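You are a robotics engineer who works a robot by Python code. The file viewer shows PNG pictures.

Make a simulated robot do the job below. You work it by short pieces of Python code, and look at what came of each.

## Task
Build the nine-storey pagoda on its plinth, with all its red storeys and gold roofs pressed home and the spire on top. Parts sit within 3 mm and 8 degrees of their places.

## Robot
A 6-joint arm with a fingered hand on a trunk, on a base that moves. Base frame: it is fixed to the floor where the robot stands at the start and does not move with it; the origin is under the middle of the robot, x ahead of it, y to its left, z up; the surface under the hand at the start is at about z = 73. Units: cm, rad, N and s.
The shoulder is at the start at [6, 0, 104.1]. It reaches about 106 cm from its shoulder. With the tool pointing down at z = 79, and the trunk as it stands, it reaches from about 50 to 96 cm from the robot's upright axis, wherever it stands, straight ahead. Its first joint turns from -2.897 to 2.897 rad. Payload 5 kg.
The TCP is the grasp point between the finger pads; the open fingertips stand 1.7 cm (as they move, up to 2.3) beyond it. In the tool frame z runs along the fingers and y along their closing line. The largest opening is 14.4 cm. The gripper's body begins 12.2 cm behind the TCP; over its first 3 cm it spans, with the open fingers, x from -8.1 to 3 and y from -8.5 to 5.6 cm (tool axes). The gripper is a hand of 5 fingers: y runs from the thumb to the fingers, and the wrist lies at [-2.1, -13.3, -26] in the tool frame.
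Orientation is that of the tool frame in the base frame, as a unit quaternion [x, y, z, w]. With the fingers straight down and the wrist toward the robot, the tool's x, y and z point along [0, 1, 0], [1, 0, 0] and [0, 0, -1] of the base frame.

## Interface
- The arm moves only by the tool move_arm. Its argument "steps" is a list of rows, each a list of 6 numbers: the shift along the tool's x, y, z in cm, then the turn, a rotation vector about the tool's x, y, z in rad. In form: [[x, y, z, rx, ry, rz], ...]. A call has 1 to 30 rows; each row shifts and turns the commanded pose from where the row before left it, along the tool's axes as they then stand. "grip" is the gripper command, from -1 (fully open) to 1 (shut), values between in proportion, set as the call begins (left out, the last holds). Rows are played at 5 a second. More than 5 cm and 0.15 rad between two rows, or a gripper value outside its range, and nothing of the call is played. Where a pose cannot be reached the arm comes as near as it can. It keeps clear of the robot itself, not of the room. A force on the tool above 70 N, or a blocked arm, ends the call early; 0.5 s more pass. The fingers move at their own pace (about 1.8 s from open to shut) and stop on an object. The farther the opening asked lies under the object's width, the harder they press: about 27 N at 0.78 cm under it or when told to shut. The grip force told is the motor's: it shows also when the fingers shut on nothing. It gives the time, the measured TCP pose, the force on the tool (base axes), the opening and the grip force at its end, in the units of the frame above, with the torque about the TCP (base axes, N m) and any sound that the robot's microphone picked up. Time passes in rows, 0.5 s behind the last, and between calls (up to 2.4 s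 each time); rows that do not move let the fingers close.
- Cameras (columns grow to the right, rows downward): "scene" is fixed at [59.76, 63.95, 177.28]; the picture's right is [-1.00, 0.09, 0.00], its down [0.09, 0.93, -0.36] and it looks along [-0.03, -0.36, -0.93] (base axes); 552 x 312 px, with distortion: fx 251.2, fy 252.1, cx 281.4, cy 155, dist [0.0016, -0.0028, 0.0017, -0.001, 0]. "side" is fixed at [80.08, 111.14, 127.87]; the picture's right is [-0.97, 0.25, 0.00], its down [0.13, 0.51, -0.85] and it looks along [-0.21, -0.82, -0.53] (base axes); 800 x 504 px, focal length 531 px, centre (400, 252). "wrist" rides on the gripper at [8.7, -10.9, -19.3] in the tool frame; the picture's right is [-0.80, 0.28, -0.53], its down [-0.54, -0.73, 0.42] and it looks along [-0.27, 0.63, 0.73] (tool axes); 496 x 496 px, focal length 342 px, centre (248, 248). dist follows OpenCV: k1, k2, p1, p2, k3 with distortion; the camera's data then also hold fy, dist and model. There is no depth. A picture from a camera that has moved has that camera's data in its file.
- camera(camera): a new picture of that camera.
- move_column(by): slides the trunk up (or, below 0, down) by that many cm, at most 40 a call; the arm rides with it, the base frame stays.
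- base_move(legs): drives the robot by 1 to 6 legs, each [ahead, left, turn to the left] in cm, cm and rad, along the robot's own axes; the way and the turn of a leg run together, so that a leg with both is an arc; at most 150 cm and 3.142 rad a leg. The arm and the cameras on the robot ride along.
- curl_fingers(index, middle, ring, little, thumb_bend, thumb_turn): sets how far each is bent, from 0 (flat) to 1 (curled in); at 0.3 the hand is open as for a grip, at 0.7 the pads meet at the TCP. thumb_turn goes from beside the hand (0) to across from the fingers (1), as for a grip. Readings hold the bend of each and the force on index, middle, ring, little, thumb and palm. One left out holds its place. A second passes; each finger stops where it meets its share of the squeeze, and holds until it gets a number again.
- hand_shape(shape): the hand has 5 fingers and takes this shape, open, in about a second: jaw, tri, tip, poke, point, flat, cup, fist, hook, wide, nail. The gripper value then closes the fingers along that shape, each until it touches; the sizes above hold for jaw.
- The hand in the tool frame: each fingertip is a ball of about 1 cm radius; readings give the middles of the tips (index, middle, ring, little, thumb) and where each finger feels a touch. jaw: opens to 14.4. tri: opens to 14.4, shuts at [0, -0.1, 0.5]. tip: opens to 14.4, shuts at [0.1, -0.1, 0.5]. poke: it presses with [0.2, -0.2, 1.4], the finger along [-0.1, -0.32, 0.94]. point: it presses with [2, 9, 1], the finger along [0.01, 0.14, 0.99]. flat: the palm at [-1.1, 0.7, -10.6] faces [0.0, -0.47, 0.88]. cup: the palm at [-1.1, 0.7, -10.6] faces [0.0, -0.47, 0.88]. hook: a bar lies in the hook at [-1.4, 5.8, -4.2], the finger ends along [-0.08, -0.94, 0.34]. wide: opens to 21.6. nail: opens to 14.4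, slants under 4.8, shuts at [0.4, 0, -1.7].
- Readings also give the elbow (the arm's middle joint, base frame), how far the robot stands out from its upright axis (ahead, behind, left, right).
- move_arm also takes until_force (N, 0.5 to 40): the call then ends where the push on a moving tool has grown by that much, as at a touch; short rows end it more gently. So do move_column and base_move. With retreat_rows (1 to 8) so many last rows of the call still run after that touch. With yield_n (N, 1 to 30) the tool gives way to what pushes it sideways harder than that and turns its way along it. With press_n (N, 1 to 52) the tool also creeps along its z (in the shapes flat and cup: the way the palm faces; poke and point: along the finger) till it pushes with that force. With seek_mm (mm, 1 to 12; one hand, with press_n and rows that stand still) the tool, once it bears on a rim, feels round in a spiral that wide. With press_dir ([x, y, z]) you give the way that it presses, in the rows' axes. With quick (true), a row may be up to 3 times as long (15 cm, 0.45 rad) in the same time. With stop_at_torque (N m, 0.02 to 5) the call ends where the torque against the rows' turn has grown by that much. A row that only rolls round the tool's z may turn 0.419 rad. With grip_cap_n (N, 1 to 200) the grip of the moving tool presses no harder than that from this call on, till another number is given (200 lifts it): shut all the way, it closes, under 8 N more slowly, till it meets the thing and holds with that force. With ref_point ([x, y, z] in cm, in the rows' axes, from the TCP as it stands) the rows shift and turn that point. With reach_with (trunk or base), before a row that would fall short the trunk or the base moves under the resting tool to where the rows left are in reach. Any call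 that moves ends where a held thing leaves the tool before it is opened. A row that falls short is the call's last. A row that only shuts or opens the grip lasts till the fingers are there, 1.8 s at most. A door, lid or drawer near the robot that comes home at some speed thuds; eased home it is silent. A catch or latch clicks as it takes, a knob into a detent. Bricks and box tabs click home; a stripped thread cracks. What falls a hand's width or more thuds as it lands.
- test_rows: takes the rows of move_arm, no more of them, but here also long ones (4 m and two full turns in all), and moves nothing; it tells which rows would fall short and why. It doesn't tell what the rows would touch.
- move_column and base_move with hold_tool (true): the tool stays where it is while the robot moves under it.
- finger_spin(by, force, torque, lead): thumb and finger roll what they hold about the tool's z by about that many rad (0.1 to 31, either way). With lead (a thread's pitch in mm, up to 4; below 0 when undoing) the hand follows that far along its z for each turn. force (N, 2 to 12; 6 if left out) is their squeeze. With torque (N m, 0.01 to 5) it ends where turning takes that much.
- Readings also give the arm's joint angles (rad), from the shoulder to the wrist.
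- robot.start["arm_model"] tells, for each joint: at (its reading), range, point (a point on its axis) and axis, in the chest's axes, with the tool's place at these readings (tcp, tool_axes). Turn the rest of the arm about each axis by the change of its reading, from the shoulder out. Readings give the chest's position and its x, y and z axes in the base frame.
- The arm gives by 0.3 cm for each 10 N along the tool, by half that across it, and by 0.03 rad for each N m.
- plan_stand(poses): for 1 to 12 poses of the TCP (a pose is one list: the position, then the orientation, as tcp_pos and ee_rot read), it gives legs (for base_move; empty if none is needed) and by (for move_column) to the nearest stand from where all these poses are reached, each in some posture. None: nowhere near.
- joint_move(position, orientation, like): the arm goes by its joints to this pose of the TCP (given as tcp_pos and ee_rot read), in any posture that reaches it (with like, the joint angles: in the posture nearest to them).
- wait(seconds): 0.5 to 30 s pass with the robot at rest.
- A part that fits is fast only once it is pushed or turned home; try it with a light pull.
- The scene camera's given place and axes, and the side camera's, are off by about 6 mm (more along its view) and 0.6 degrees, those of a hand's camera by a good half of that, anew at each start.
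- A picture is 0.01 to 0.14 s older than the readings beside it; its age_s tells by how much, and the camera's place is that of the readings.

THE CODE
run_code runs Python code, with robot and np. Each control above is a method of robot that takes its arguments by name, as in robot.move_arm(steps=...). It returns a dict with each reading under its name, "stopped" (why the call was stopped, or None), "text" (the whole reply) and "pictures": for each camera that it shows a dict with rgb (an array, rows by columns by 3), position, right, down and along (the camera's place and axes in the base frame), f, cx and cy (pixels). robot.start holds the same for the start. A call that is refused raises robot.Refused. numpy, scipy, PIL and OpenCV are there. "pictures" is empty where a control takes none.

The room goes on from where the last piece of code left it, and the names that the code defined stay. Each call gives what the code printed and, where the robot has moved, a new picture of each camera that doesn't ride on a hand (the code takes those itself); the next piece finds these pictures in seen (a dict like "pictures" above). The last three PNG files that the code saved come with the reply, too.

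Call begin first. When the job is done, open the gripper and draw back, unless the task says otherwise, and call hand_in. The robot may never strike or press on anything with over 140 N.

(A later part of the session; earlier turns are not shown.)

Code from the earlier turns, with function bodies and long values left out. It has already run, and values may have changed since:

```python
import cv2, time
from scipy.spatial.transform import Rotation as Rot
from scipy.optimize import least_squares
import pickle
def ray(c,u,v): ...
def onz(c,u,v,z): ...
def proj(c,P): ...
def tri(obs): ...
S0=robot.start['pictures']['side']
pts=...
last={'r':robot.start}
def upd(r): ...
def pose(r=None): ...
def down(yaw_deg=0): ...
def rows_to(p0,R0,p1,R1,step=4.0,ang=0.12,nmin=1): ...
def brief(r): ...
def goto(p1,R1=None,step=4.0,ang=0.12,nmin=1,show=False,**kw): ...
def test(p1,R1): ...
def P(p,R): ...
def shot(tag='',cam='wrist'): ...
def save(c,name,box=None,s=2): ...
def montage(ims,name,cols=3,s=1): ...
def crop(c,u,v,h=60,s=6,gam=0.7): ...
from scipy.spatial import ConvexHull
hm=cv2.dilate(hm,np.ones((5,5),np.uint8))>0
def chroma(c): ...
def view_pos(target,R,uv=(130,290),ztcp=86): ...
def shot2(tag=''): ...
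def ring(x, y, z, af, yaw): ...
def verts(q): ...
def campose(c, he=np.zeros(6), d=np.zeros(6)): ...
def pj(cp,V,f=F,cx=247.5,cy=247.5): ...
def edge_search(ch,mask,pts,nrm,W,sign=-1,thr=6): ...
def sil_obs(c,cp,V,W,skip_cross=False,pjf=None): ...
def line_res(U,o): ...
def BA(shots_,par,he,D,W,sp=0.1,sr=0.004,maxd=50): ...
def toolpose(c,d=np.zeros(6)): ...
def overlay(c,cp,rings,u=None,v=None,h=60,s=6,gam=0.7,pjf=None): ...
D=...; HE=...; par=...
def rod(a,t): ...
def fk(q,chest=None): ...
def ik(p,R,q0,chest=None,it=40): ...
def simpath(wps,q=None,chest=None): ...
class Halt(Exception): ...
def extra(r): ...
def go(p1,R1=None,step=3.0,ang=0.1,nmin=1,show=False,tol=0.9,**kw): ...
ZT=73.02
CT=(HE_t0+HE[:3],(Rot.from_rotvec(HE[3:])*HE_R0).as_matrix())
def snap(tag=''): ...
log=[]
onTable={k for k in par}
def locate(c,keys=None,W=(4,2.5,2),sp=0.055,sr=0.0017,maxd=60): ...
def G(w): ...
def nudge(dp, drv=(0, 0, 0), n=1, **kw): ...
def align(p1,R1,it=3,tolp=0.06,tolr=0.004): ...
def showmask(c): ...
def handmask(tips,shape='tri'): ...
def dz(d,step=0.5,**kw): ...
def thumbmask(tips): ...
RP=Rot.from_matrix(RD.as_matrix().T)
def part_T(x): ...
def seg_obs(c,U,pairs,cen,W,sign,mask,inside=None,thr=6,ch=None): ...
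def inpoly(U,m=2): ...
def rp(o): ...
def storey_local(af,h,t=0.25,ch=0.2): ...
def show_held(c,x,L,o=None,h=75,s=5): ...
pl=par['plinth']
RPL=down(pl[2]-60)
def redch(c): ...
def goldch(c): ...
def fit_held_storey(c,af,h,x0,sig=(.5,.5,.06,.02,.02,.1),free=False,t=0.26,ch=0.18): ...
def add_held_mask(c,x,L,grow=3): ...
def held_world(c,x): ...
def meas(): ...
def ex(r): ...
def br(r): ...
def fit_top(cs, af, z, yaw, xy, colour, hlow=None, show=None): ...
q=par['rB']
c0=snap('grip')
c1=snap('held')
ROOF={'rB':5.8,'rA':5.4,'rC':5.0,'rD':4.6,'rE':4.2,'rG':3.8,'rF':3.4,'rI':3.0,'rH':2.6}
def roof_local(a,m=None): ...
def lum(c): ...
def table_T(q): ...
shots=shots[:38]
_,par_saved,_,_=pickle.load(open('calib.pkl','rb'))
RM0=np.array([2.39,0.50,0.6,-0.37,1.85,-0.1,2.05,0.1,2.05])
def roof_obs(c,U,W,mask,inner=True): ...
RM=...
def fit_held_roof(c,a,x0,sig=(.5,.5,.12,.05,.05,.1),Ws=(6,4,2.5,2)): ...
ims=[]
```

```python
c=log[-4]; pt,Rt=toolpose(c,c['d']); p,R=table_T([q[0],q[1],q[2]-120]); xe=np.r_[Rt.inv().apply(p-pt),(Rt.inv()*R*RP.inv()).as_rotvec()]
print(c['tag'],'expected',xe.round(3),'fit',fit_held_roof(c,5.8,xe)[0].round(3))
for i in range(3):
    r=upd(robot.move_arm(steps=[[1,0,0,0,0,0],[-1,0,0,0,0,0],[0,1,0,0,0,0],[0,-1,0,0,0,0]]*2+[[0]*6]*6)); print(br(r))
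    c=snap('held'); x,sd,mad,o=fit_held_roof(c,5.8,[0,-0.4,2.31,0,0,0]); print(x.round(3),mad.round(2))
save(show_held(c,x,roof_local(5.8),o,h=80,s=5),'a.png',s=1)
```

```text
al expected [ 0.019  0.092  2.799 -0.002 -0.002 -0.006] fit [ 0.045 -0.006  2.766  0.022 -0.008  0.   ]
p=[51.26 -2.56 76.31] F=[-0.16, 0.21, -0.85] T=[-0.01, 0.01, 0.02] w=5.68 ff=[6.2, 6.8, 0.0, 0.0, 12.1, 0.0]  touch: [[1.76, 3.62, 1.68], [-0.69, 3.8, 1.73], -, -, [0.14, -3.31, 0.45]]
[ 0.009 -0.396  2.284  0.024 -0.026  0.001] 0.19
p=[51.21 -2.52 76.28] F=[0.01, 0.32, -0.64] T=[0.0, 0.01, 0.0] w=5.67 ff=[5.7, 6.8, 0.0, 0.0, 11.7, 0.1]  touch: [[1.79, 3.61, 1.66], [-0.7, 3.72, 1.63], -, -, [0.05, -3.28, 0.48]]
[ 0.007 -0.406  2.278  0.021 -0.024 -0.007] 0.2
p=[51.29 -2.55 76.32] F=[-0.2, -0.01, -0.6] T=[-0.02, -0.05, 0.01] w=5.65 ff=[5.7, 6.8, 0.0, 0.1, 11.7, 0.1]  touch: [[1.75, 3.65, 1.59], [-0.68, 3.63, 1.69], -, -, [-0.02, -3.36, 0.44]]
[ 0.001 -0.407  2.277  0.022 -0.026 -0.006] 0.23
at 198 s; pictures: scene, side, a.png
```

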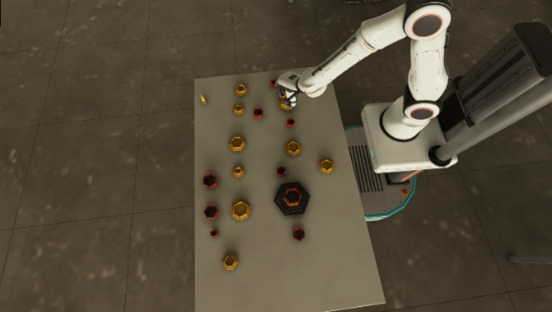

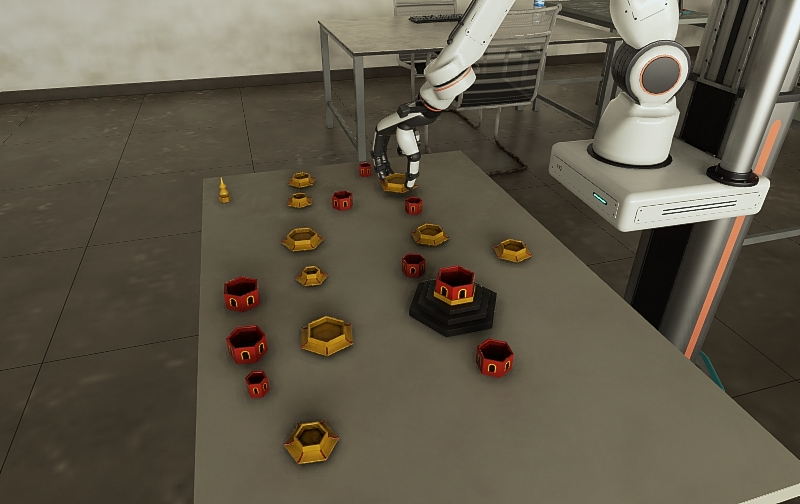

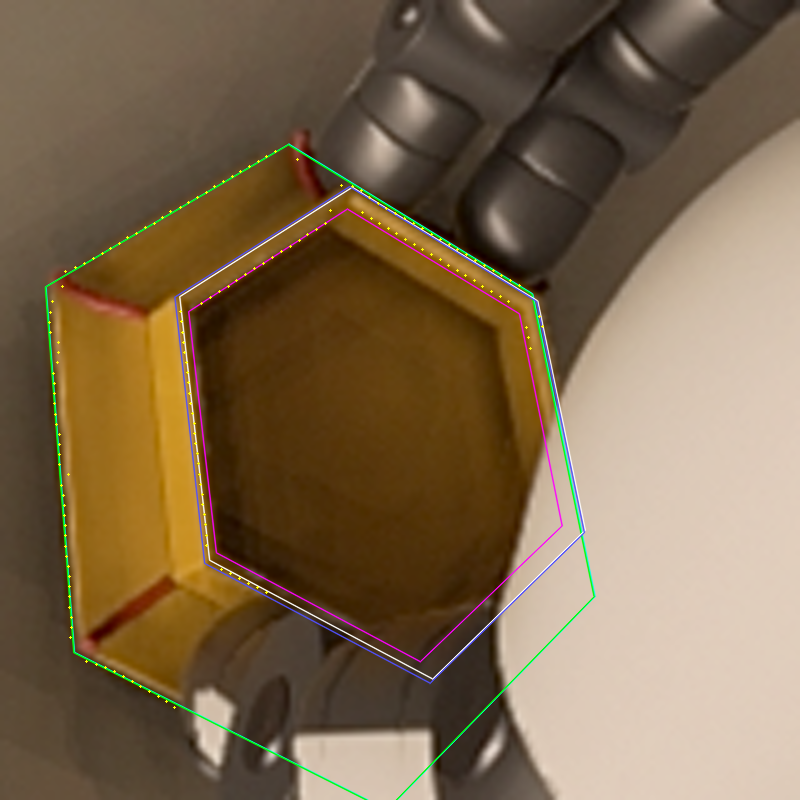

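```python
onTable.discard('rB'); onTable.discard('plinth')
bias=np.array([0.026,-0.098,-0.033,0.024,-0.006,0.006])
# plinth base fit
PB=np.array([pl[0],pl[1],pl[2],15.0,74.1])
def pb_V(b): return np.r_[ring(b[0],b[1],ZT,b[3],b[2]),ring(b[0],b[1],b[4],b[3],b[2])]
for W in (12,8,4,2,2):
    ob=[]
    for i in (0,20,21,22,23,24,25,32):
        c=shots[i]; cp=campose(c,HE,D[i]); U=pj(cp,pb_V(PB)); hv=ConvexHull(U).vertices
        o=seg_obs(c,U,list(zip(hv,np.roll(hv,-1))),U.mean(0),W,1,hm,ch=lum(c),thr=5); ob.append((cp,np.array(o)))
    s=least_squares(lambda b:np.concatenate([line_res(pj(cp,pb_V(b)),o) for cp,o in ob]),PB,loss='cauchy',f_scale=W/4); PB=s.x
print(PB.round(2),np.median(abs(s.fun)),pl.round(2))
TX,TY,TYAW=pl[0],pl[1],pl[2]
tower=[dict(kind='k',V=pb_V(PB)),dict(kind='g',V=verts(pl))]
def add_storey(af,zb,h,xy=None): 
    x,y=xy or (TX,TY); tower.append(dict(kind='r',V=np.r_[ring(x,y,zb+0.8,af,TYAW),ring(x,y,zb+h,af,TYAW)],top=zb+h,af=af))
def add_roof(a,zb,xy=None):
    x,y=xy or (TX,TY); tower.append(dict(kind='g',V=np.r_[ring(x,y,zb+0.53,a+2.385,TYAW),ring(x,y,zb+2.05,a+0.1,TYAW)],zb=zb,af=a,roof=True))
add_storey(5.78,76.3,3.09)
def tower_obs(c,cp,W):
    idm=np.full((496,496),-1,np.int32); Us=[]
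    for j,t in enumerate(tower):
        U=pj(cp,t['V']); Us.append(U)
        if ((t['V']-cp[0])@cp[1])[:,2].min()<5: Us[-1]=None; continue
        cv2.fillConvexPoly(idm,(U[ConvexHull(U).vertices]*16).round().astype(np.int32),j,8,4)
    out=[]
    for j,t in enumerate(tower):
        U=Us[j]
        if U is None: continue
        hv=ConvexHull(U).vertices; cen=U.mean(0); o=[]
        for a,b in zip(hv,np.roll(hv,-1)):
            if t.get('roof') and a//6!=b//6: continue
            if t['kind']=='r' and a<6 and b<6: continue
            L=np.linalg.norm(U[b]-U[a])
            if L<7: continue
            n=max(1,int((L-5)/3)); pts=U[a]+((2.5+(L-5)*(np.arange(n)+.5)/n)/L)[:,None]*(U[b]-U[a]); tt=(U[b]-U[a])/L; nr=np.array([tt[1],-tt[0]])
            if nr@(U[a]-cen)<0: nr=-nr; a,b=b,a
            ch,sg={'k':(lum(c),1),'g':(goldch(c),-1),'r':(redch(c),-1)}[t['kind']]
            E,ok=edge_search(ch,c['mask'],pts,np.tile(nr,(n,1)),W,sg,5)
            def ID(s_):
                Q=np.clip((pts+s_*nr).round().astype(int),0,495); return idm[Q[:,1],Q[:,0]]
            ok&=(ID(-2.0)==j)
            for s_ in (2.0,3.5):
                io=ID(s_); ok&=np.array([i<j and (i<0 or tower[i]['kind']!=t['kind']) for i in io])
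            o+=[(a,b,e[0],e[1]) for e in E[ok]]
        if len(o)>=4: out.append((t['V'],np.array(o),1.0 if j else 0.5))
    return out,idm
def locate(c,keys=None,W=(4,2.5,2),sp=0.055,sr=0.0017,maxd=60,tw=True):
    d0=c.get('d0',np.zeros(6)); d=d0.copy(); keys=onTable if keys is None else keys; m0=c['mask']
    for w in W:
        cp=campose(c,HE,d); c['mask']=m0; ob,idm=tower_obs(c,cp,w); c['tob']=list(ob)
        if not tw: ob=[]
        c['mask']=m0|(idm>=0)
        for k in keys:
            if np.linalg.norm(cp[0]-np.r_[par[k][:2],74])>maxd: continue
            V=verts(par[k]); o=sil_obs(c,cp,V,w,skip_cross=k[0]=='r')
            if len(o)>=8: ob.append((V,np.array(o),0.7))
        c['mask']=m0
        if not ob: break
        def res(d):
            cp=campose(c,HE,d); out=[]
            for V,o,wt in ob:
                r=line_res(pj(cp,V),o)/0.5; out.append(np.sign(r)*np.sqrt(np.log1p(r**2))*0.6*wt)
            return np.r_[np.concatenate(out),(d-d0)/np.r_[[sp]*3,[sr]*3]]
        d=least_squares(res,d,x_scale=np.r_[[.1]*3,[.003]*3]).x
    c['d']=d; return d
def show_tower(c,u=240,v=325,h=100,s=4,n=4):
    cp=campose(c,HE,c['d']); rs=[]
    for t in tower[-n:]: rs+=[t['V'][6:]] if t['kind']=='r' else [t['V'][:6]]
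    im=overlay(c,cp,rs,u,v,h=h,s=s)
    for V,o,_ in c['tob']:
        for e in o: cv2.circle(im,(int((e[2]-u+h+.5)*s),int((e[3]-v+h+.5)*s)),1,(255,255,0),-1)
    return im
dz(3,0.5); dz(7,1.5); go([55,20,87],down(-45)); go([TX,TY,87],RPL,show=True)
xh=np.array([0,-0.4,2.29,0.024,-0.02,0])
def meas(kind,a,h=None,verbose=True):
    global xh
    c=snap('ins')
    if kind=='s': x,sd,mad,o=fit_held_storey(c,a,h,xh); L=storey_local(a,h)
    else: x,sd,mad,o=fit_held_roof(c,a,xh,sig=(.3,.3,.05,.03,.03,.06),Ws=(4,2.5,2)); L=roof_local(a)
    c['xraw']=x.copy(); c['o']=o; c['L']=L; x=x[:6]-bias
    add_held_mask(c,x,L); locate(c)
    pw,Rw=held_world(c,x); er=(Rot.from_euler('z',TYAW-60,degrees=True)*Rw.inv()).as_rotvec(); e=np.array([TX,TY])-pw[:2]
    if verbose: print('inhand',x.round(3),'mad',mad.round(2),'part',pw.round(2),'err',e.round(2),(er*1e3).round(0),'d',(c['d']-c['d0'])[:3].round(2),'n',[len(o) for _,o,_ in c['tob']])
    return c,x,pw,e,er
c,x,pw,e,er=meas('r',5.8)
nudge(np.r_[e,81.5-pw[2]],er*[.6,.6,1],n=3); c,x,pw,e,er=meas('r',5.8)
montage([show_held(c,c['xraw'],c['L'],c['o'],h=100,s=4),show_tower(c)],'a.png',2)
```

```text
[53.41 44.77 32.32 13.58 74.26] 0.13704772425698553 [53.4  44.88 32.57  6.41 76.25  6.42 77.08]
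p=[53.49 44.69 86.87] yaw=-27.2 z=[ 0.005 -0.001 -1.   ] F=[0.3, -0.4, -0.9] T=[0.01, -0.02, 0.0] w=5.63 ff=11.8 stop=None touch: [[1.71, 3.56, 1.56], [-0.7, 3.67, 1.75], -, -, [0.07, -3.48, 0.43]] | joints allow a turn about the tool's z of: [2.793, -0.698]
inhand [ 0.033 -0.279  2.314  0.032 -0.052  0.021] mad 0.16 part [53.25 44.92 84.48] err [ 0.15 -0.05] [ 33. -48.  18.] d [-0.02  0.05 -0.06] n [58, 32, 6]
inhand [ 0.005 -0.258  2.347  0.026 -0.049  0.014] mad 0.2 part [53.37 44.69 81.73] err [0.03 0.19] [  5. -16.  -8.] d [-0.01  0.06 -0.01] n [61, 31]
at 207 s; pictures: scene, side, a.png
```

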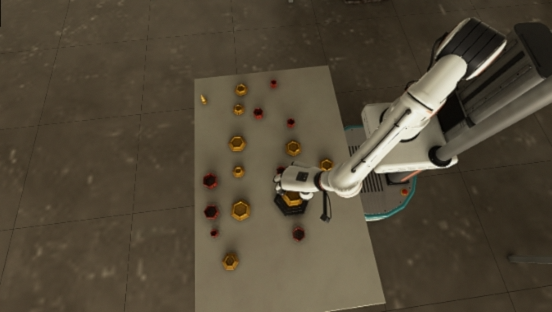

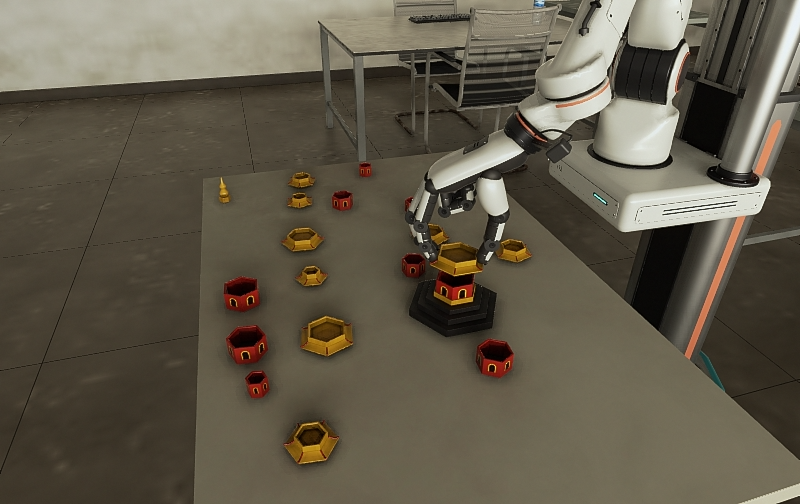

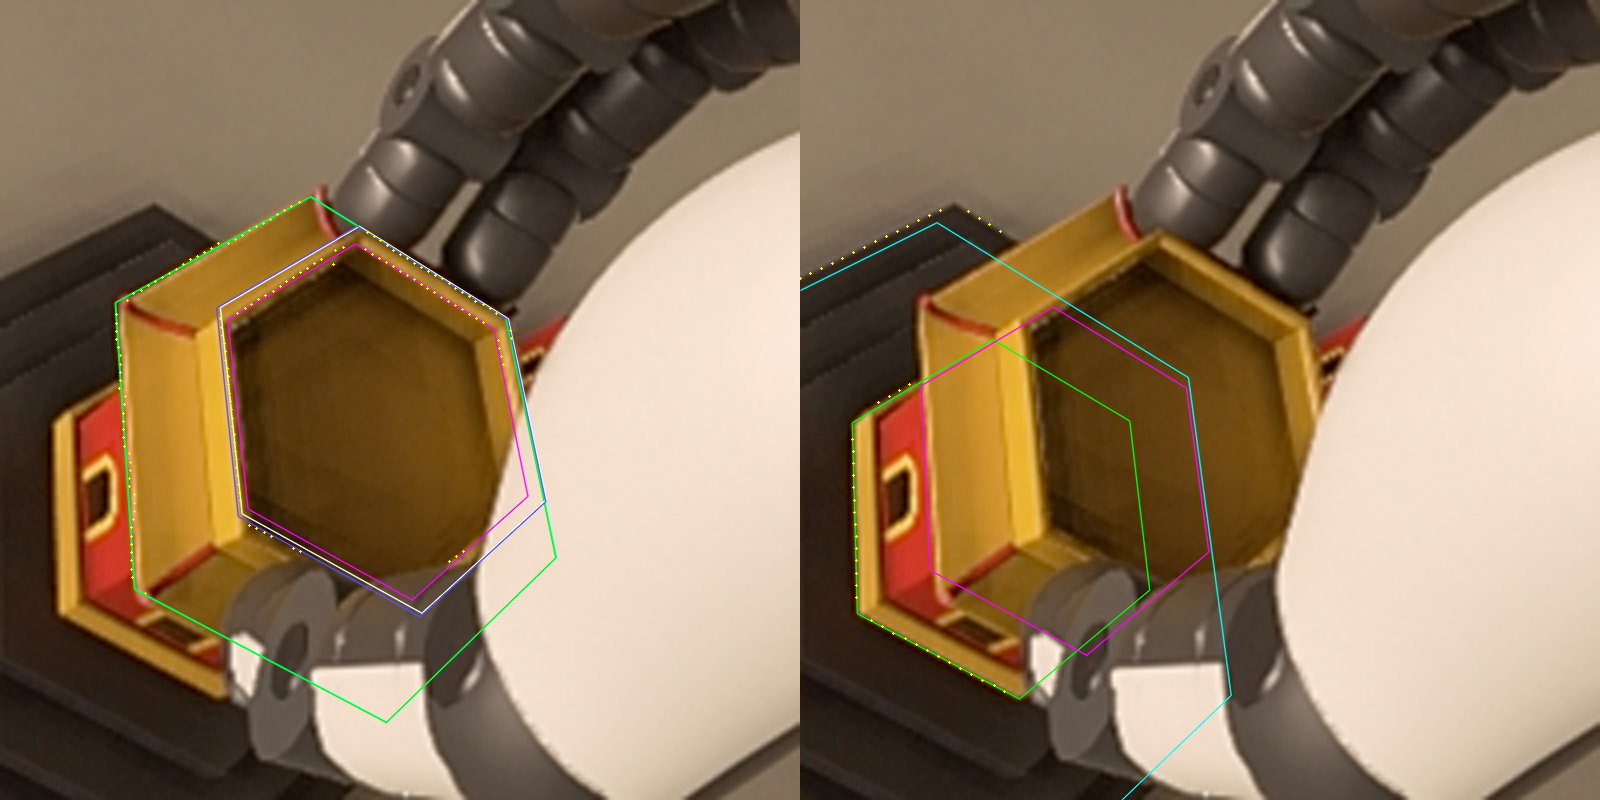

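```python
ca=[l for l in log if l['tag']=='held'][-1]
xa=fit_held_roof(ca,5.8,xh)[0]
montage([show_held(ca,xa,roof_local(5.8)[[0,1,2,3,4,5,24,25,26,27,28,29]],h=75,s=5),show_held(c,xa,roof_local(5.8)[[0,1,2,3,4,5,24,25,26,27,28,29]],h=75,s=5)],'a.png',2)
s=robot.camera(camera='side')['pictures']['side']; save(s,'b.png',(400,220,520,320),6)
```

```text
at 207 s; pictures: a.png, b.png
```

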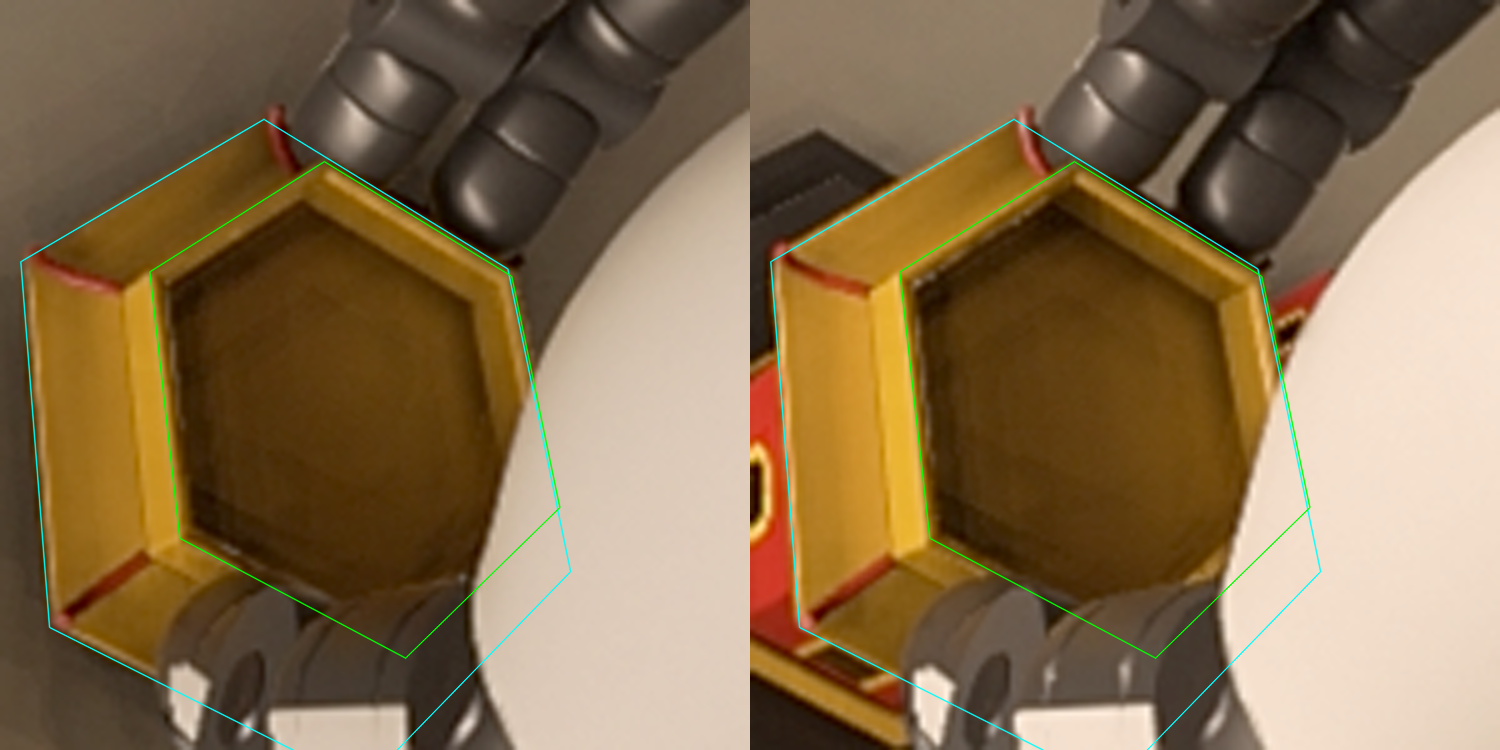

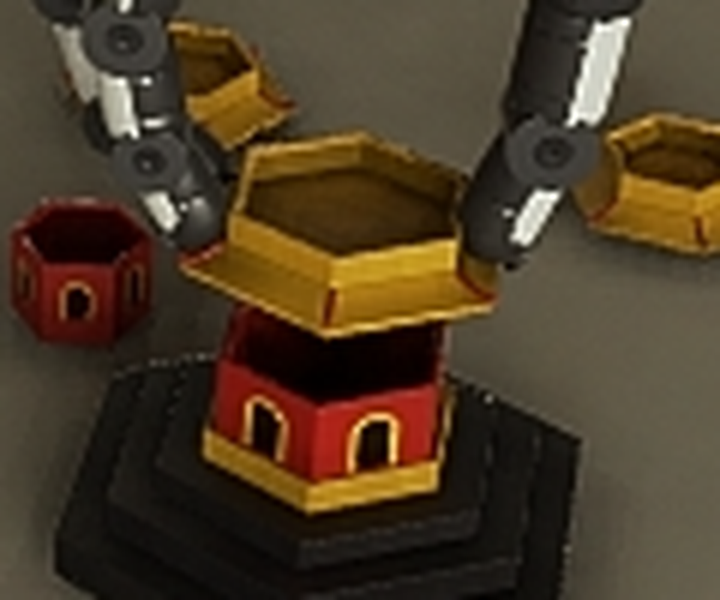

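```python
def meas(kind,a,h=None,verbose=True):
    c=snap('ins')
    if kind=='s': x,sd,mad,o=fit_held_storey(c,a,h,xh,sig=(.2,.2,.03,.005,.005,.012)); L=storey_local(a,h)
    else: x,sd,mad,o=fit_held_roof(c,a,xh,sig=(.1,.1,.02,.002,.002,.006),Ws=(3,2.5,2)); L=roof_local(a)
    c['xraw']=x.copy(); c['o']=o; c['L']=L; x=x[:6]-bias
    add_held_mask(c,x,L); locate(c)
    pw,Rw=held_world(c,x); er=(Rot.from_euler('z',TYAW-60,degrees=True)*Rw.inv()).as_rotvec(); e=np.array([TX,TY])-pw[:2]
    if verbose: print('inhand',x.round(3),'mad',mad.round(2),'part',pw.round(2),'err',e.round(2),(er*1e3).round(0),'d',(c['d']-c['d0'])[:3].round(2),'n',[len(o) for _,o,_ in c['tob']])
    return c,x,pw,e,er
def correct(x,e,er,ddz,n=1,g=1.0):
    # turn about the held part's base, shift it by e
    p,R=pose(); arm=R.apply(x[:3]); dp=np.r_[g*e,ddz]-np.cross(er,arm)
    return nudge(dp,er,n=n)
xh=xa.copy()
c,x,pw,e,er=meas('r',5.8)
correct(x,e,er,80.3-pw[2],3); c,x,pw,e,er=meas('r',5.8)
correct(x,e,er*0.7,79.8-pw[2],2); c,x,pw,e,er=meas('r',5.8)
print(brief(last['r']))
if np.linalg.norm(e)<0.12:
    nudge(np.r_[e*0.7,-0.05])
    r=dz(-1.4,0.1,until_force=4); print(br(r))
    c,x,pw,e,er=meas('r',5.8)
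montage([show_held(c,c['xraw'],c['L'],c['o'],h=100,s=4),show_tower(c)],'a.png',2)
s=robot.camera(camera='side')['pictures']['side']; save(s,'b.png',(400,220,520,320),6)
```

```text
inhand [ 0.033 -0.315  2.295  0.    -0.022 -0.004] mad 0.45 part [53.33 44.74 81.78] err [0.07 0.14] [ -7.  20. -26.] d [-0.01  0.06 -0.01] n [63, 31]
inhand [ 0.044 -0.308  2.295  0.    -0.022 -0.005] mad 0.29 part [53.44 44.84 80.3 ] err [-0.04  0.04] [ 4.  2. -3.] d [ 0.05 -0.05  0.04] n [76, 26]
inhand [-0.019 -0.288  2.302  0.001 -0.022 -0.012] mad 0.26 part [53.36 44.83 79.9 ] err [0.04 0.04] [ 4.  1. -9.] d [-0.04 -0.09  0.04] n [78, 26]
p=[53.6  44.77 82.17] yaw=-27.6 z=[ 0.012  0.014 -1.   ] F=[1.6, 0.6, -0.1] T=[-0.06, 0.0, -0.02] w=5.62 ff=12.4 stop=None
p=[53.66 44.67 81.68] F=[0.5, -0.7, -1.5] T=[0.01, 0.02, 0.01] w=5.48 ff=[6.6, 7.5, 0.0, 0.0, 11.7, 0.0] STOP:stopped in row 7: the force on the tool changed by as much a touch: [[1.62, 3.58, 1.62], [-0.85, 3.78, 1.72], -, -, [0.0, -3.34, 0.51]]
inhand [ 0.001 -0.175  2.305  0.001 -0.021 -0.01 ] mad 0.39 part [53.49 44.82 79.23] err [-0.09  0.05] [ 3.  0. -7.] d [-0.07  0.02 -0.08] n [73, 24]
at 211 s; pictures: scene, side, a.png, b.png
```

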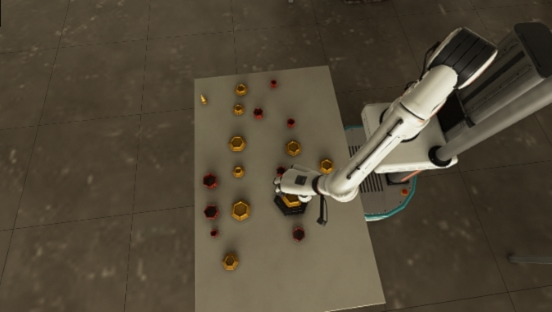

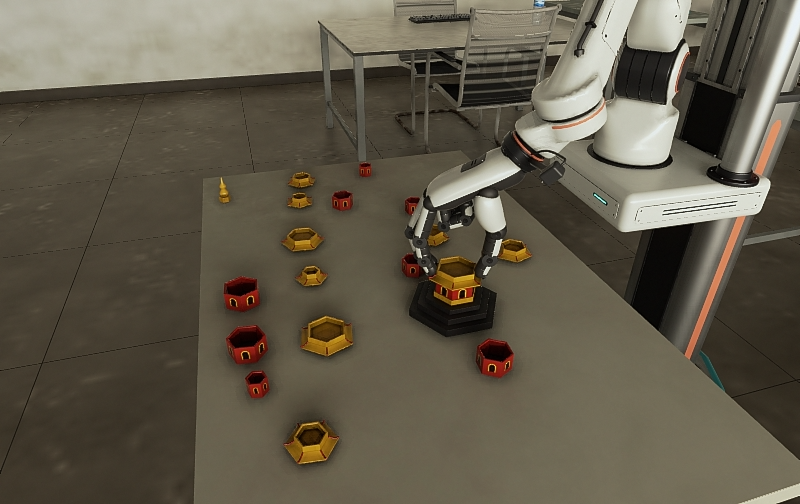

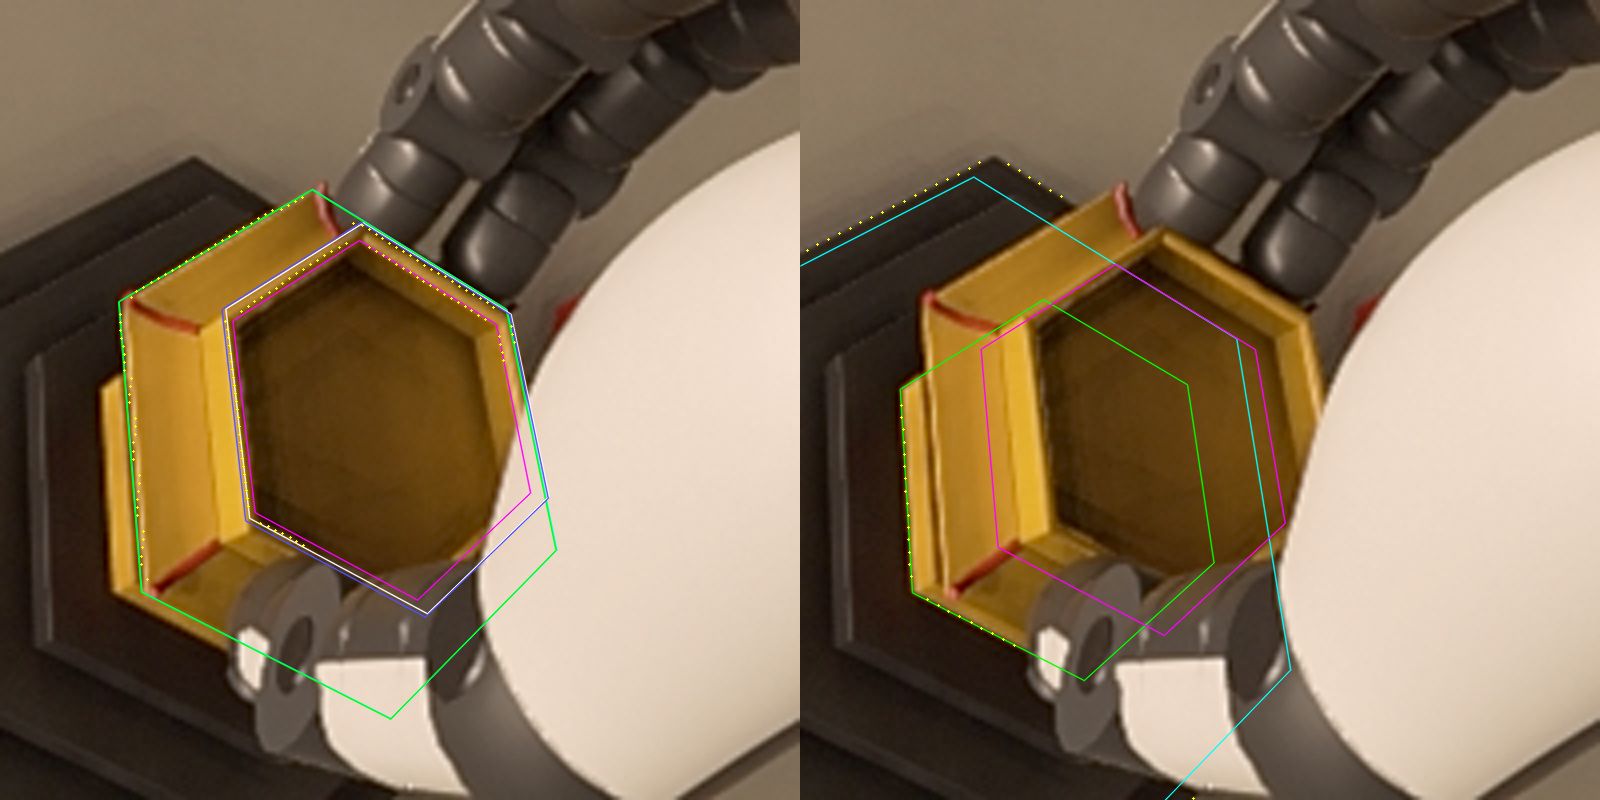

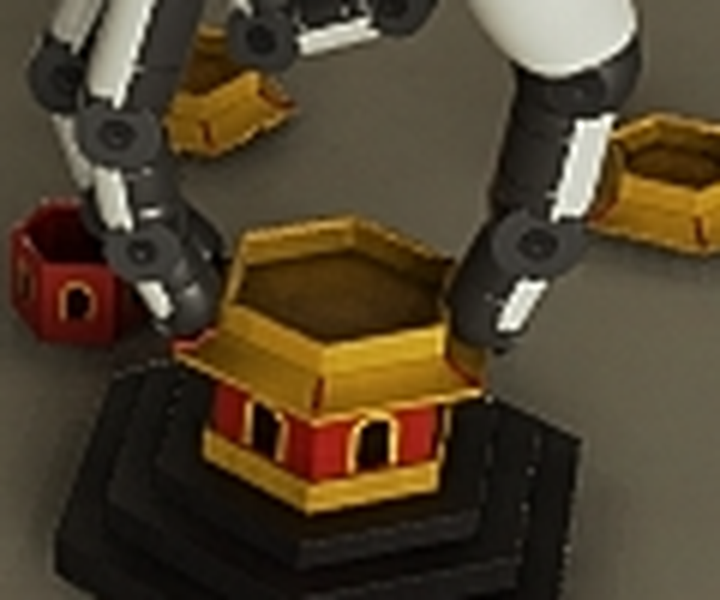

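```python
r=upd(robot.move_arm(steps=[[0]*6]*12,press_n=10,yield_n=2)); print(br(r),r['force'])
c,x,pw,e,er=meas('r',5.8); print(brief(r))
montage([show_held(c,c['xraw'],c['L'],c['o'],h=100,s=4),show_tower(c)],'a.png',2)
s=robot.camera(camera='side')['pictures']['side']; save(s,'b.png',(400,220,520,320),6)
```

```text
p=[53.65 44.58 81.23] F=[0.24, -1.63, 8.16] T=[-0.15, -0.04, -0.06] w=5.54 ff=[6.5, 11.7, 0.0, 0.0, 13.9, 0.0]  touch: [[1.61, 3.59, 1.67], [-0.93, 3.69, 1.65], -, -, [0.01, -3.28, 0.57]] | heard: snap [-0.3, -1.8, 9.2]
inhand [-0.    -0.176  2.295  0.001 -0.022 -0.011] mad 0.34 part [53.52 44.81 78.9 ] err [-0.12  0.06] [ 2.  1. -6.] d [-0.04  0.02 -0.02] n [65, 15]
p=[53.65 44.58 81.23] yaw=-27.7 z=[ 0.014  0.015 -1.   ] F=[-0.3, -1.8, 9.2] T=[-0.15, -0.04, -0.06] w=5.54 ff=12.2 stop=None
at 214 s; pictures: scene, side, a.png, b.png
```

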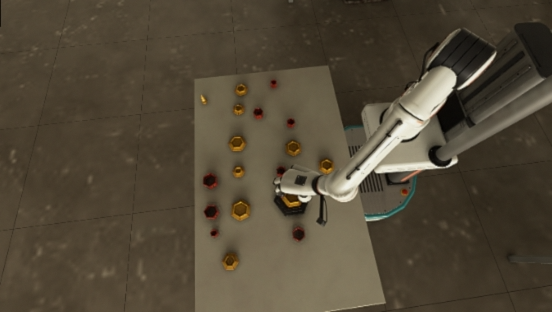

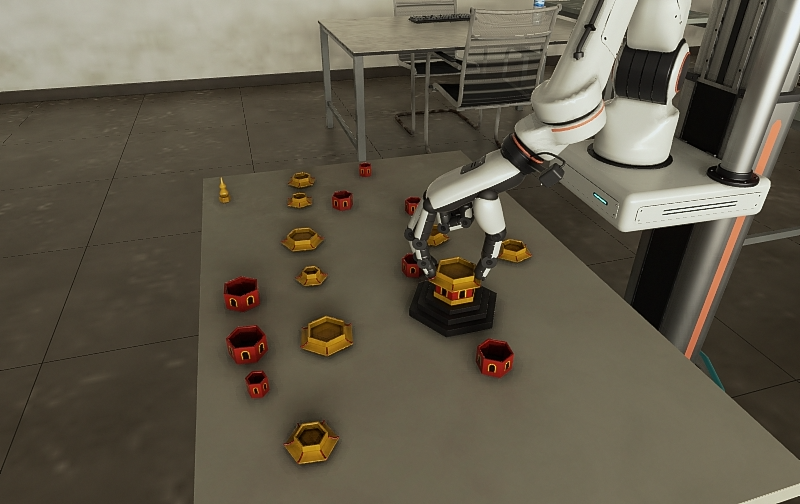

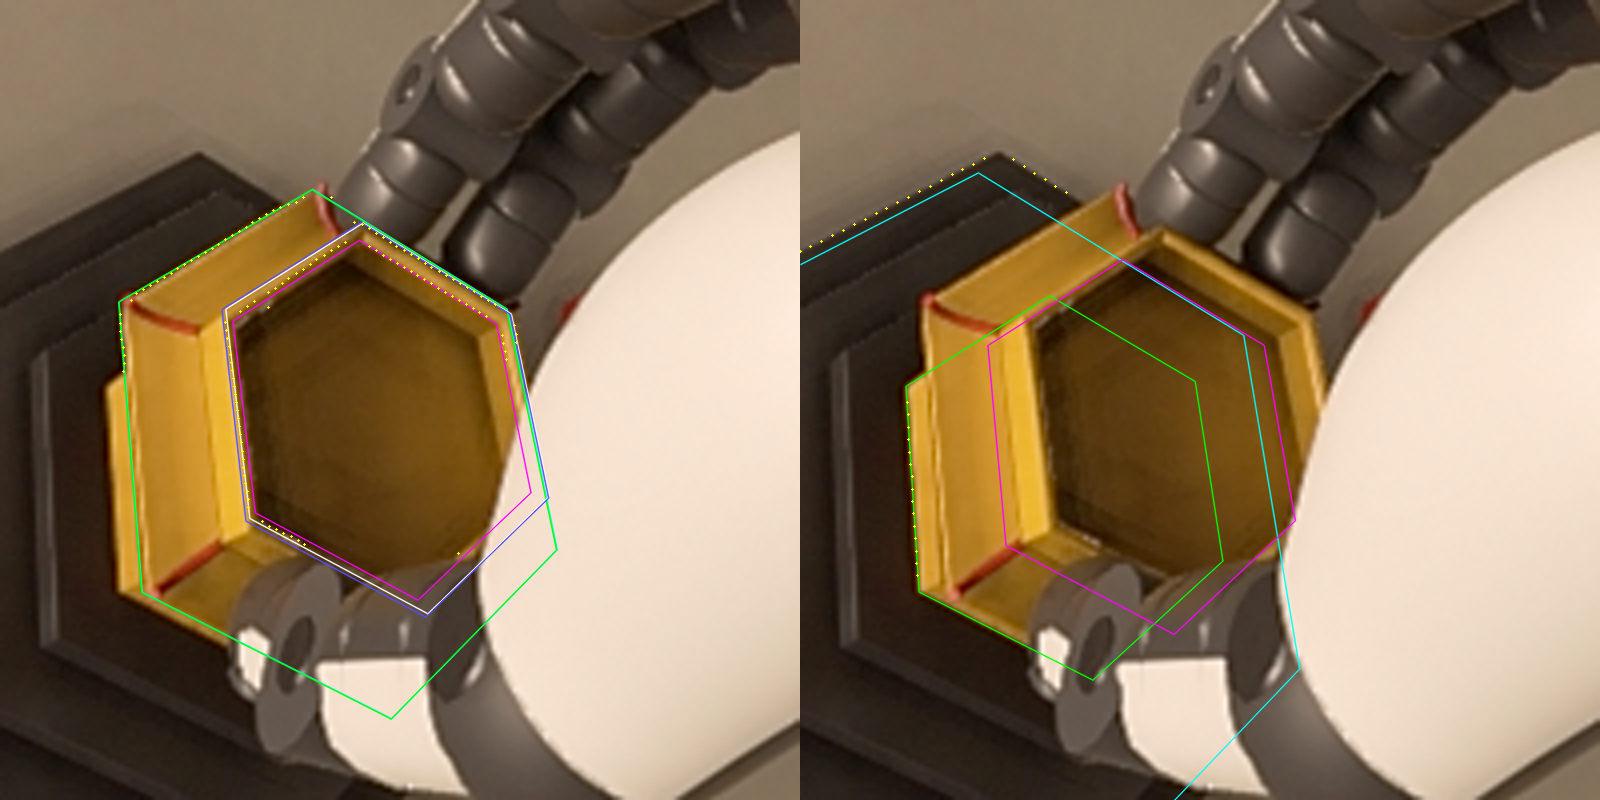

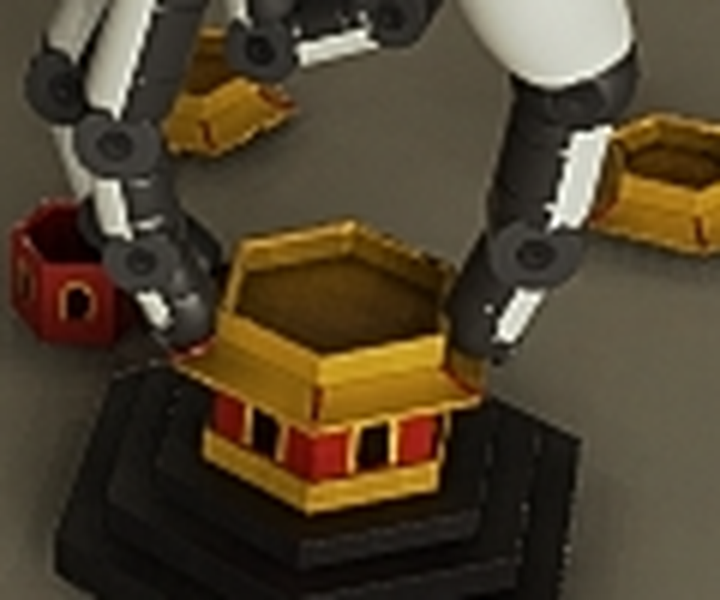

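```python
def mf(r): return np.array(r.get('mean force',r['force']))
def pull_test(fmax=2.5,n=14):
    z0=pose()[0][2]; out=[]; held=False
    for i in range(n):
        f=mf(last['r'])[2]; st=0.25 if f>5 else 0.12
        r=upd(robot.move_arm(steps=[[0,0,-st,0,0,0],[0]*6,[0]*6,[0]*6])); f=mf(r)[2]; out.append((round(r['tcp_pos'][2]-z0,2),round(f,1)))
        if 'heard' in r['text'] or r['stopped']: print(br(r))
        if f<-fmax: held=True;break
        if r['tcp_pos'][2]-z0>0.55: break
    print('pull',out,'HELD' if held else 'NOT HELD')
    if held: upd(robot.move_arm(steps=[[0,0,0.15,0,0,0]]))
    return held
r=upd(robot.move_arm(steps=[[0]*6]*8,press_n=14)); print(br(r))
ok=pull_test()
def release(w,up=6):
    r=upd(robot.move_arm(steps=[[0]*6],grip=G(w))); print('rel',br(r))
    dz(1.5,0.5); dz(up-1.5,1.5)
def survey_top(a,zb,kind='r',h=None):
    cs=[]
    for off,yw in [([-3,-5,9],-27),([-7,-2,6.5],-45)]:
        go(np.array([TX,TY,zb])+off,down(yw)); c=snap('tw'); cs.append(c)
    return cs
if ok:
    release(7.5)
    cs=survey_top(5.8,78.9)
    def fit_top_roof(cs,a,zb,show=True):
        x0=np.array([TX,TY,zb,0,0,0.]); x=x0.copy(); L=roof_local(a); R0=Rot.from_euler('z',TYAW,degrees=True)
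        V_=lambda x:x[:3]+(Rot.from_rotvec(x[3:])*R0).apply(L)
        add_roof(a,zb); m=[]
        for c in cs:
            m0=c['mask'].copy(); U=pj(campose(c,HE,c['d0']),V_(x)); mm=np.zeros((496,496),np.uint8); cv2.fillConvexPoly(mm,U[ConvexHull(U).vertices].round().astype(np.int32),1)
            c['mask']=m0|(cv2.dilate(mm,np.ones((5,5),np.uint8))>0); locate(c); c['mask']=m0
        tower.pop(); cps=[campose(c,HE,c['d']) for c in cs]; sg=np.array([.3,.3,.3,.05,.05,.1])
        for W in (4,2.5,2):
            os_=[np.array(roof_obs(c,pj(cp,V_(x)),W,c['mask'])) for c,cp in zip(cs,cps)]
            def res(x):
                r=np.concatenate([line_res(pj(cp,V_(x)),o) for cp,o in zip(cps,os_)])/0.5
                return np.r_[np.sign(r)*np.sqrt(np.log1p(r**2))*0.6,(x-x0)/sg]
            x=least_squares(res,x,x_scale=sg).x
        print('top roof: offset',(x-x0)[:3].round(2),'rot deg',np.degrees(x[3:]).round(1),'z',x[2].round(2))
        V=V_(x0); montage([overlay(c,cp,[V[:6],V[24:]],h=64,s=5) for c,cp in zip(cs,cps)],'a.png',2)
        return x
    xr=fit_top_roof(cs,5.8,78.9)
```

```text
p=[53.66 44.58 81.21] F=[-0.72, -1.94, 12.76] T=[-0.12, -0.04, -0.03] w=5.55 ff=[6.2, 12.3, 0.0, 0.0, 15.1, 0.0]  touch: [[1.47, 3.5, 1.62], [-0.99, 3.64, 1.59], -, -, [0.04, -3.26, 0.6]]
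pull [(np.float64(0.02), np.float64(8.2)), (np.float64(0.04), np.float64(2.5)), (np.float64(0.06), np.float64(-0.1)), (np.float64(0.07), np.float64(-2.5))] HELD
rel p=[53.62 44.74 81.18] F=[0.41, 0.29, 0.99] T=[0.0, 0.01, 0.03] w=7.66 ff=[0.1, 0.0, 0.0, 0.1, 0.1, 0.0]  
top roof: offset [-0.08  0.12  0.29] rot deg [1.  0.5 0.8] z 79.19
at 226 s; pictures: scene, side, a.png
```

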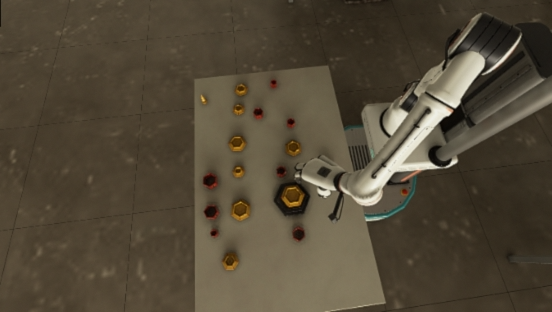

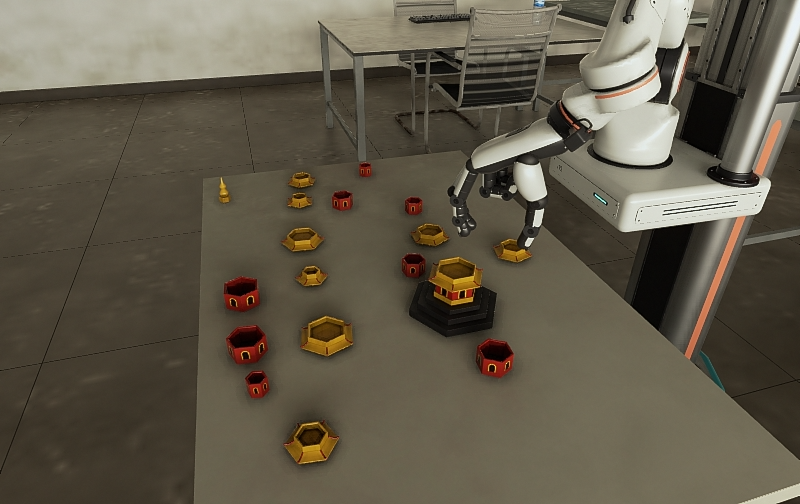

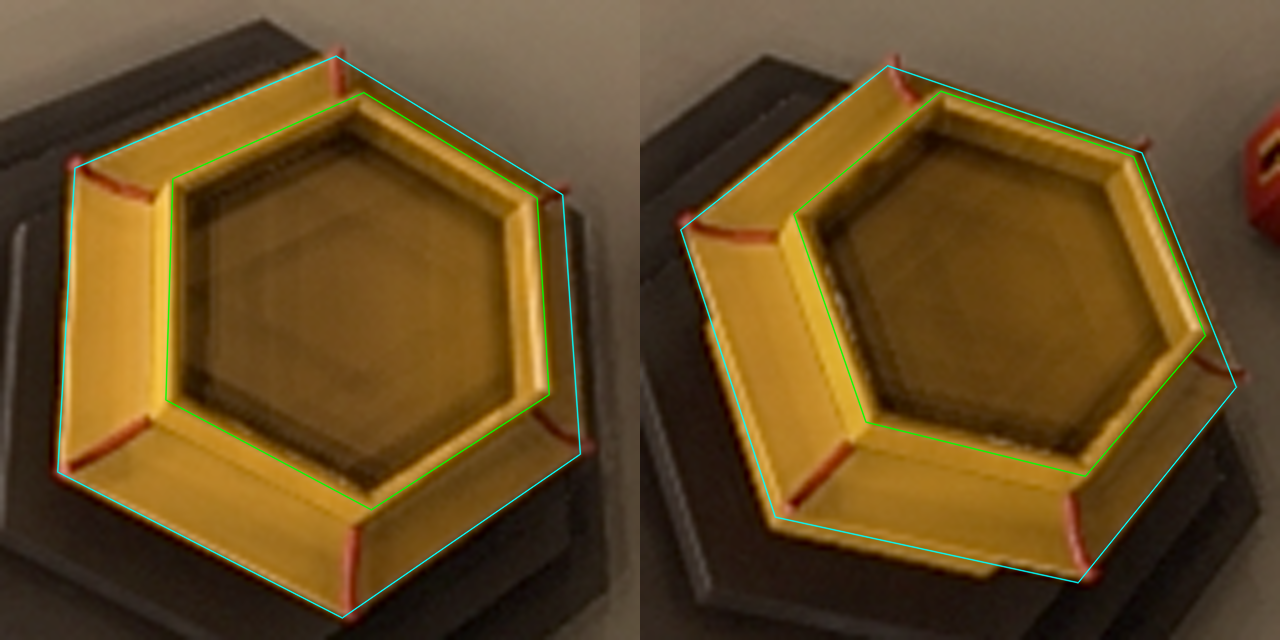

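```python
def sidecam(x):
    R=Rot.from_matrix(np.array([S0['right'],S0['down'],S0['along']]).T)
    return S0['position']+x[:3],(Rot.from_rotvec(x[3:6])*R).as_matrix()
def pjs(cp,V): return pj(cp,V,531.1,399.5,251.5)
Sc=dict(S0); Sc['cam']='side'; Sc['mask']=None
def goldch(c):
    if 'chg' not in c: im=c['rgb'].astype(float); c['chg']=1.3*(im[...,1]-1.25*im[...,2])
    return c['chg']
def partV(k):
    q=par[k]
    if k[0]=='r': return np.r_[ring(q[0],q[1],ZT+0.53,ROOF[k]+2.385,q[2]),ring(q[0],q[1],ZT+2.05,ROOF[k]+0.1,q[2])]
    return verts(q)
# coarse start from hand-picked top centres
kk=[k for k in par if k in pts]
P3=np.array([[par[k][0],par[k][1],partV(k)[6,2]] for k in kk]); 
pts0={'plinth':(1100,555),'sA':(985,1085),'sB':(265,748),'sC':(245,545),'sD':(1262,800),'sE':(935,432),'sF':(650,178),'sG':(936,200),'sH':(305,908),'sI':(741,60),'rA':(587,712),'rB':(872,125),'rC':(490,335),'rD':(1003,317),'rF':(523,1135),'rG':(487,103),'rH':(524,480),'rI':(478,182)} 
```

```text
at 226 s; pictures: none, as the robot has not moved
```

```python
kk=list(pts0); P3=np.array([[par[k][0],par[k][1],partV(k)[6,2]] for k in kk]); UV=np.array([[180+pts0[k][0]/4-.5,150+pts0[k][1]/4-.5] for k in kk])
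sgs=np.r_[.6,.6,.6,.01,.01,.01]
xs=least_squares(lambda x:np.r_[(pjs(sidecam(x),P3)-UV).ravel(),x/sgs],np.zeros(6)).x; print(xs.round(3))
for W in (3,2,1.5):
    cp=sidecam(xs); ob=[]
    for k in kk:
        V=partV(k); U=pjs(cp,V); hv=ConvexHull(U).vertices
        prs=[(a,b) for a,b in zip(hv,np.roll(hv,-1)) if k[0]!='r' or a//6==b//6]
        o=seg_obs(Sc,U,prs,U.mean(0),W,-1,None,ch=redch(Sc) if k[0]=='s' else goldch(Sc))
        if len(o): ob.append((V,np.array(o)))
    def res(x):
        r=np.concatenate([line_res(pjs(sidecam(x),V),o) for V,o in ob])/0.5
        return np.r_[np.sign(r)*np.sqrt(np.log1p(r**2))*0.6,x/sgs]
    xs=least_squares(res,xs,x_scale=sgs).x
SC=sidecam(xs); print(xs.round(4),np.median(abs(np.concatenate([line_res(pjs(SC,V),o) for V,o in ob]))))
def side():
    s=dict(robot.camera(camera='side')['pictures']['side']); s['cam']='side'; s['mask']=None; return s
def side_view(zc=None,h=50,s=8,rings=True,sp=None):
    sp=sp or side(); zc=zc or tower[-1]['V'][6,2]-3; u,v=pjs(SC,np.array([[TX,TY,zc]]))[0]; rs=[]
    for t in tower[1:]: rs+=[t['V'][:6][[0,1,2,5]][[3,0,1,2]]] if t.get('roof') else []
    rs.append(tower[-1]['V'][6:])
    u=int(u);v=int(v); im=crop(sp,u,v,h,s).copy()
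    if rings:
        for j,V in enumerate(rs):
            U=(pjs(SC,V)-[u-h,v-h]+0.5)*s-0.5
            for p in U: cv2.drawMarker(im,(int(round(p[0])),int(round(p[1]))),(0,255,255),cv2.MARKER_CROSS,9,1)
    return im
def side_z(a,zb,sp=None):
    # height (and sideways shift) of the top roof from the side camera
    sp=sp or side(); x=np.zeros(2)
    V_=lambda x:np.r_[ring(TX+x[0],TY,zb+x[1]+0.53,a+2.385,TYAW),ring(TX+x[0],TY,zb+x[1]+2.05,a+0.1,TYAW)]
    for W in (2.5,1.5):
        U=pjs(SC,V_(x)); hv=ConvexHull(U).vertices
        o=np.array(seg_obs(sp,U,[(i,j) for i,j in zip(hv,np.roll(hv,-1)) if i//6==j//6],U.mean(0),W,-1,None,ch=goldch(sp)))
        x=least_squares(lambda x:line_res(pjs(SC,V_(x)),o),x,loss='cauchy',f_scale=0.5).x
    print('side: dx %.2f zb %.2f n %d'%(x[0],zb+x[1],len(o))); return zb+x[1]
z=side_z(5.8,78.9); add_roof(5.8,z)
save(side_view(),'a.png',s=1)
# rE from the side camera
a=4.2; best=None
for yw in range(0,60,10):
    x=np.array([36.7,32.3,yw]); V_=lambda x:np.r_[ring(x[0],x[1],ZT+0.53,a+2.385,x[2]),ring(x[0],x[1],ZT+2.05,a+0.1,x[2])]
    for W in (4,3,2,1.5):
        U=pjs(SC,V_(x)); hv=ConvexHull(U).vertices
        o=np.array(seg_obs(Sc,U,[(i,j) for i,j in zip(hv,np.roll(hv,-1)) if i//6==j//6],U.mean(0),W,-1,None,ch=goldch(Sc)))
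        s=least_squares(lambda x:line_res(pjs(SC,V_(x)),o),x,loss='cauchy',f_scale=0.5); x=s.x
    print(x.round(2),len(o),np.median(abs(s.fun)).round(2))
    if best is None or np.mean(abs(s.fun))<best[0]: best=(np.mean(abs(s.fun)),x)
par['rE']=np.r_[best[1][:2],best[1][2]%60,a+2.385,ZT+0.53,a+0.1,ZT+2.05]
for k in ROOF: par[k][3:]=[ROOF[k]+2.385,ZT+0.53,ROOF[k]+0.1,ZT+2.05]
V=V_(best[1]); save(overlay(Sc,SC,[V[:6],V[6:]],h=30,s=10,pjf=pjs),'b.png',s=1)
```

```text
[-0.131  0.174  0.122  0.002  0.002 -0.002]
[-0.103   0.1205  0.0662  0.0011  0.0026 -0.0025] 0.25919915771844004
side: dx 0.02 zb 78.96 n 49
[ 36.84  31.59 -10.23] 24 0.26
[ 36.84  31.56 -10.53] 24 0.23
[36.83 31.57 49.24] 25 0.24
[36.84 31.6  50.11] 24 0.31
[36.84 31.63 50.13] 25 0.39
[36.84 31.6  50.12] 24 0.31
at 226 s; pictures: a.png, b.png
```

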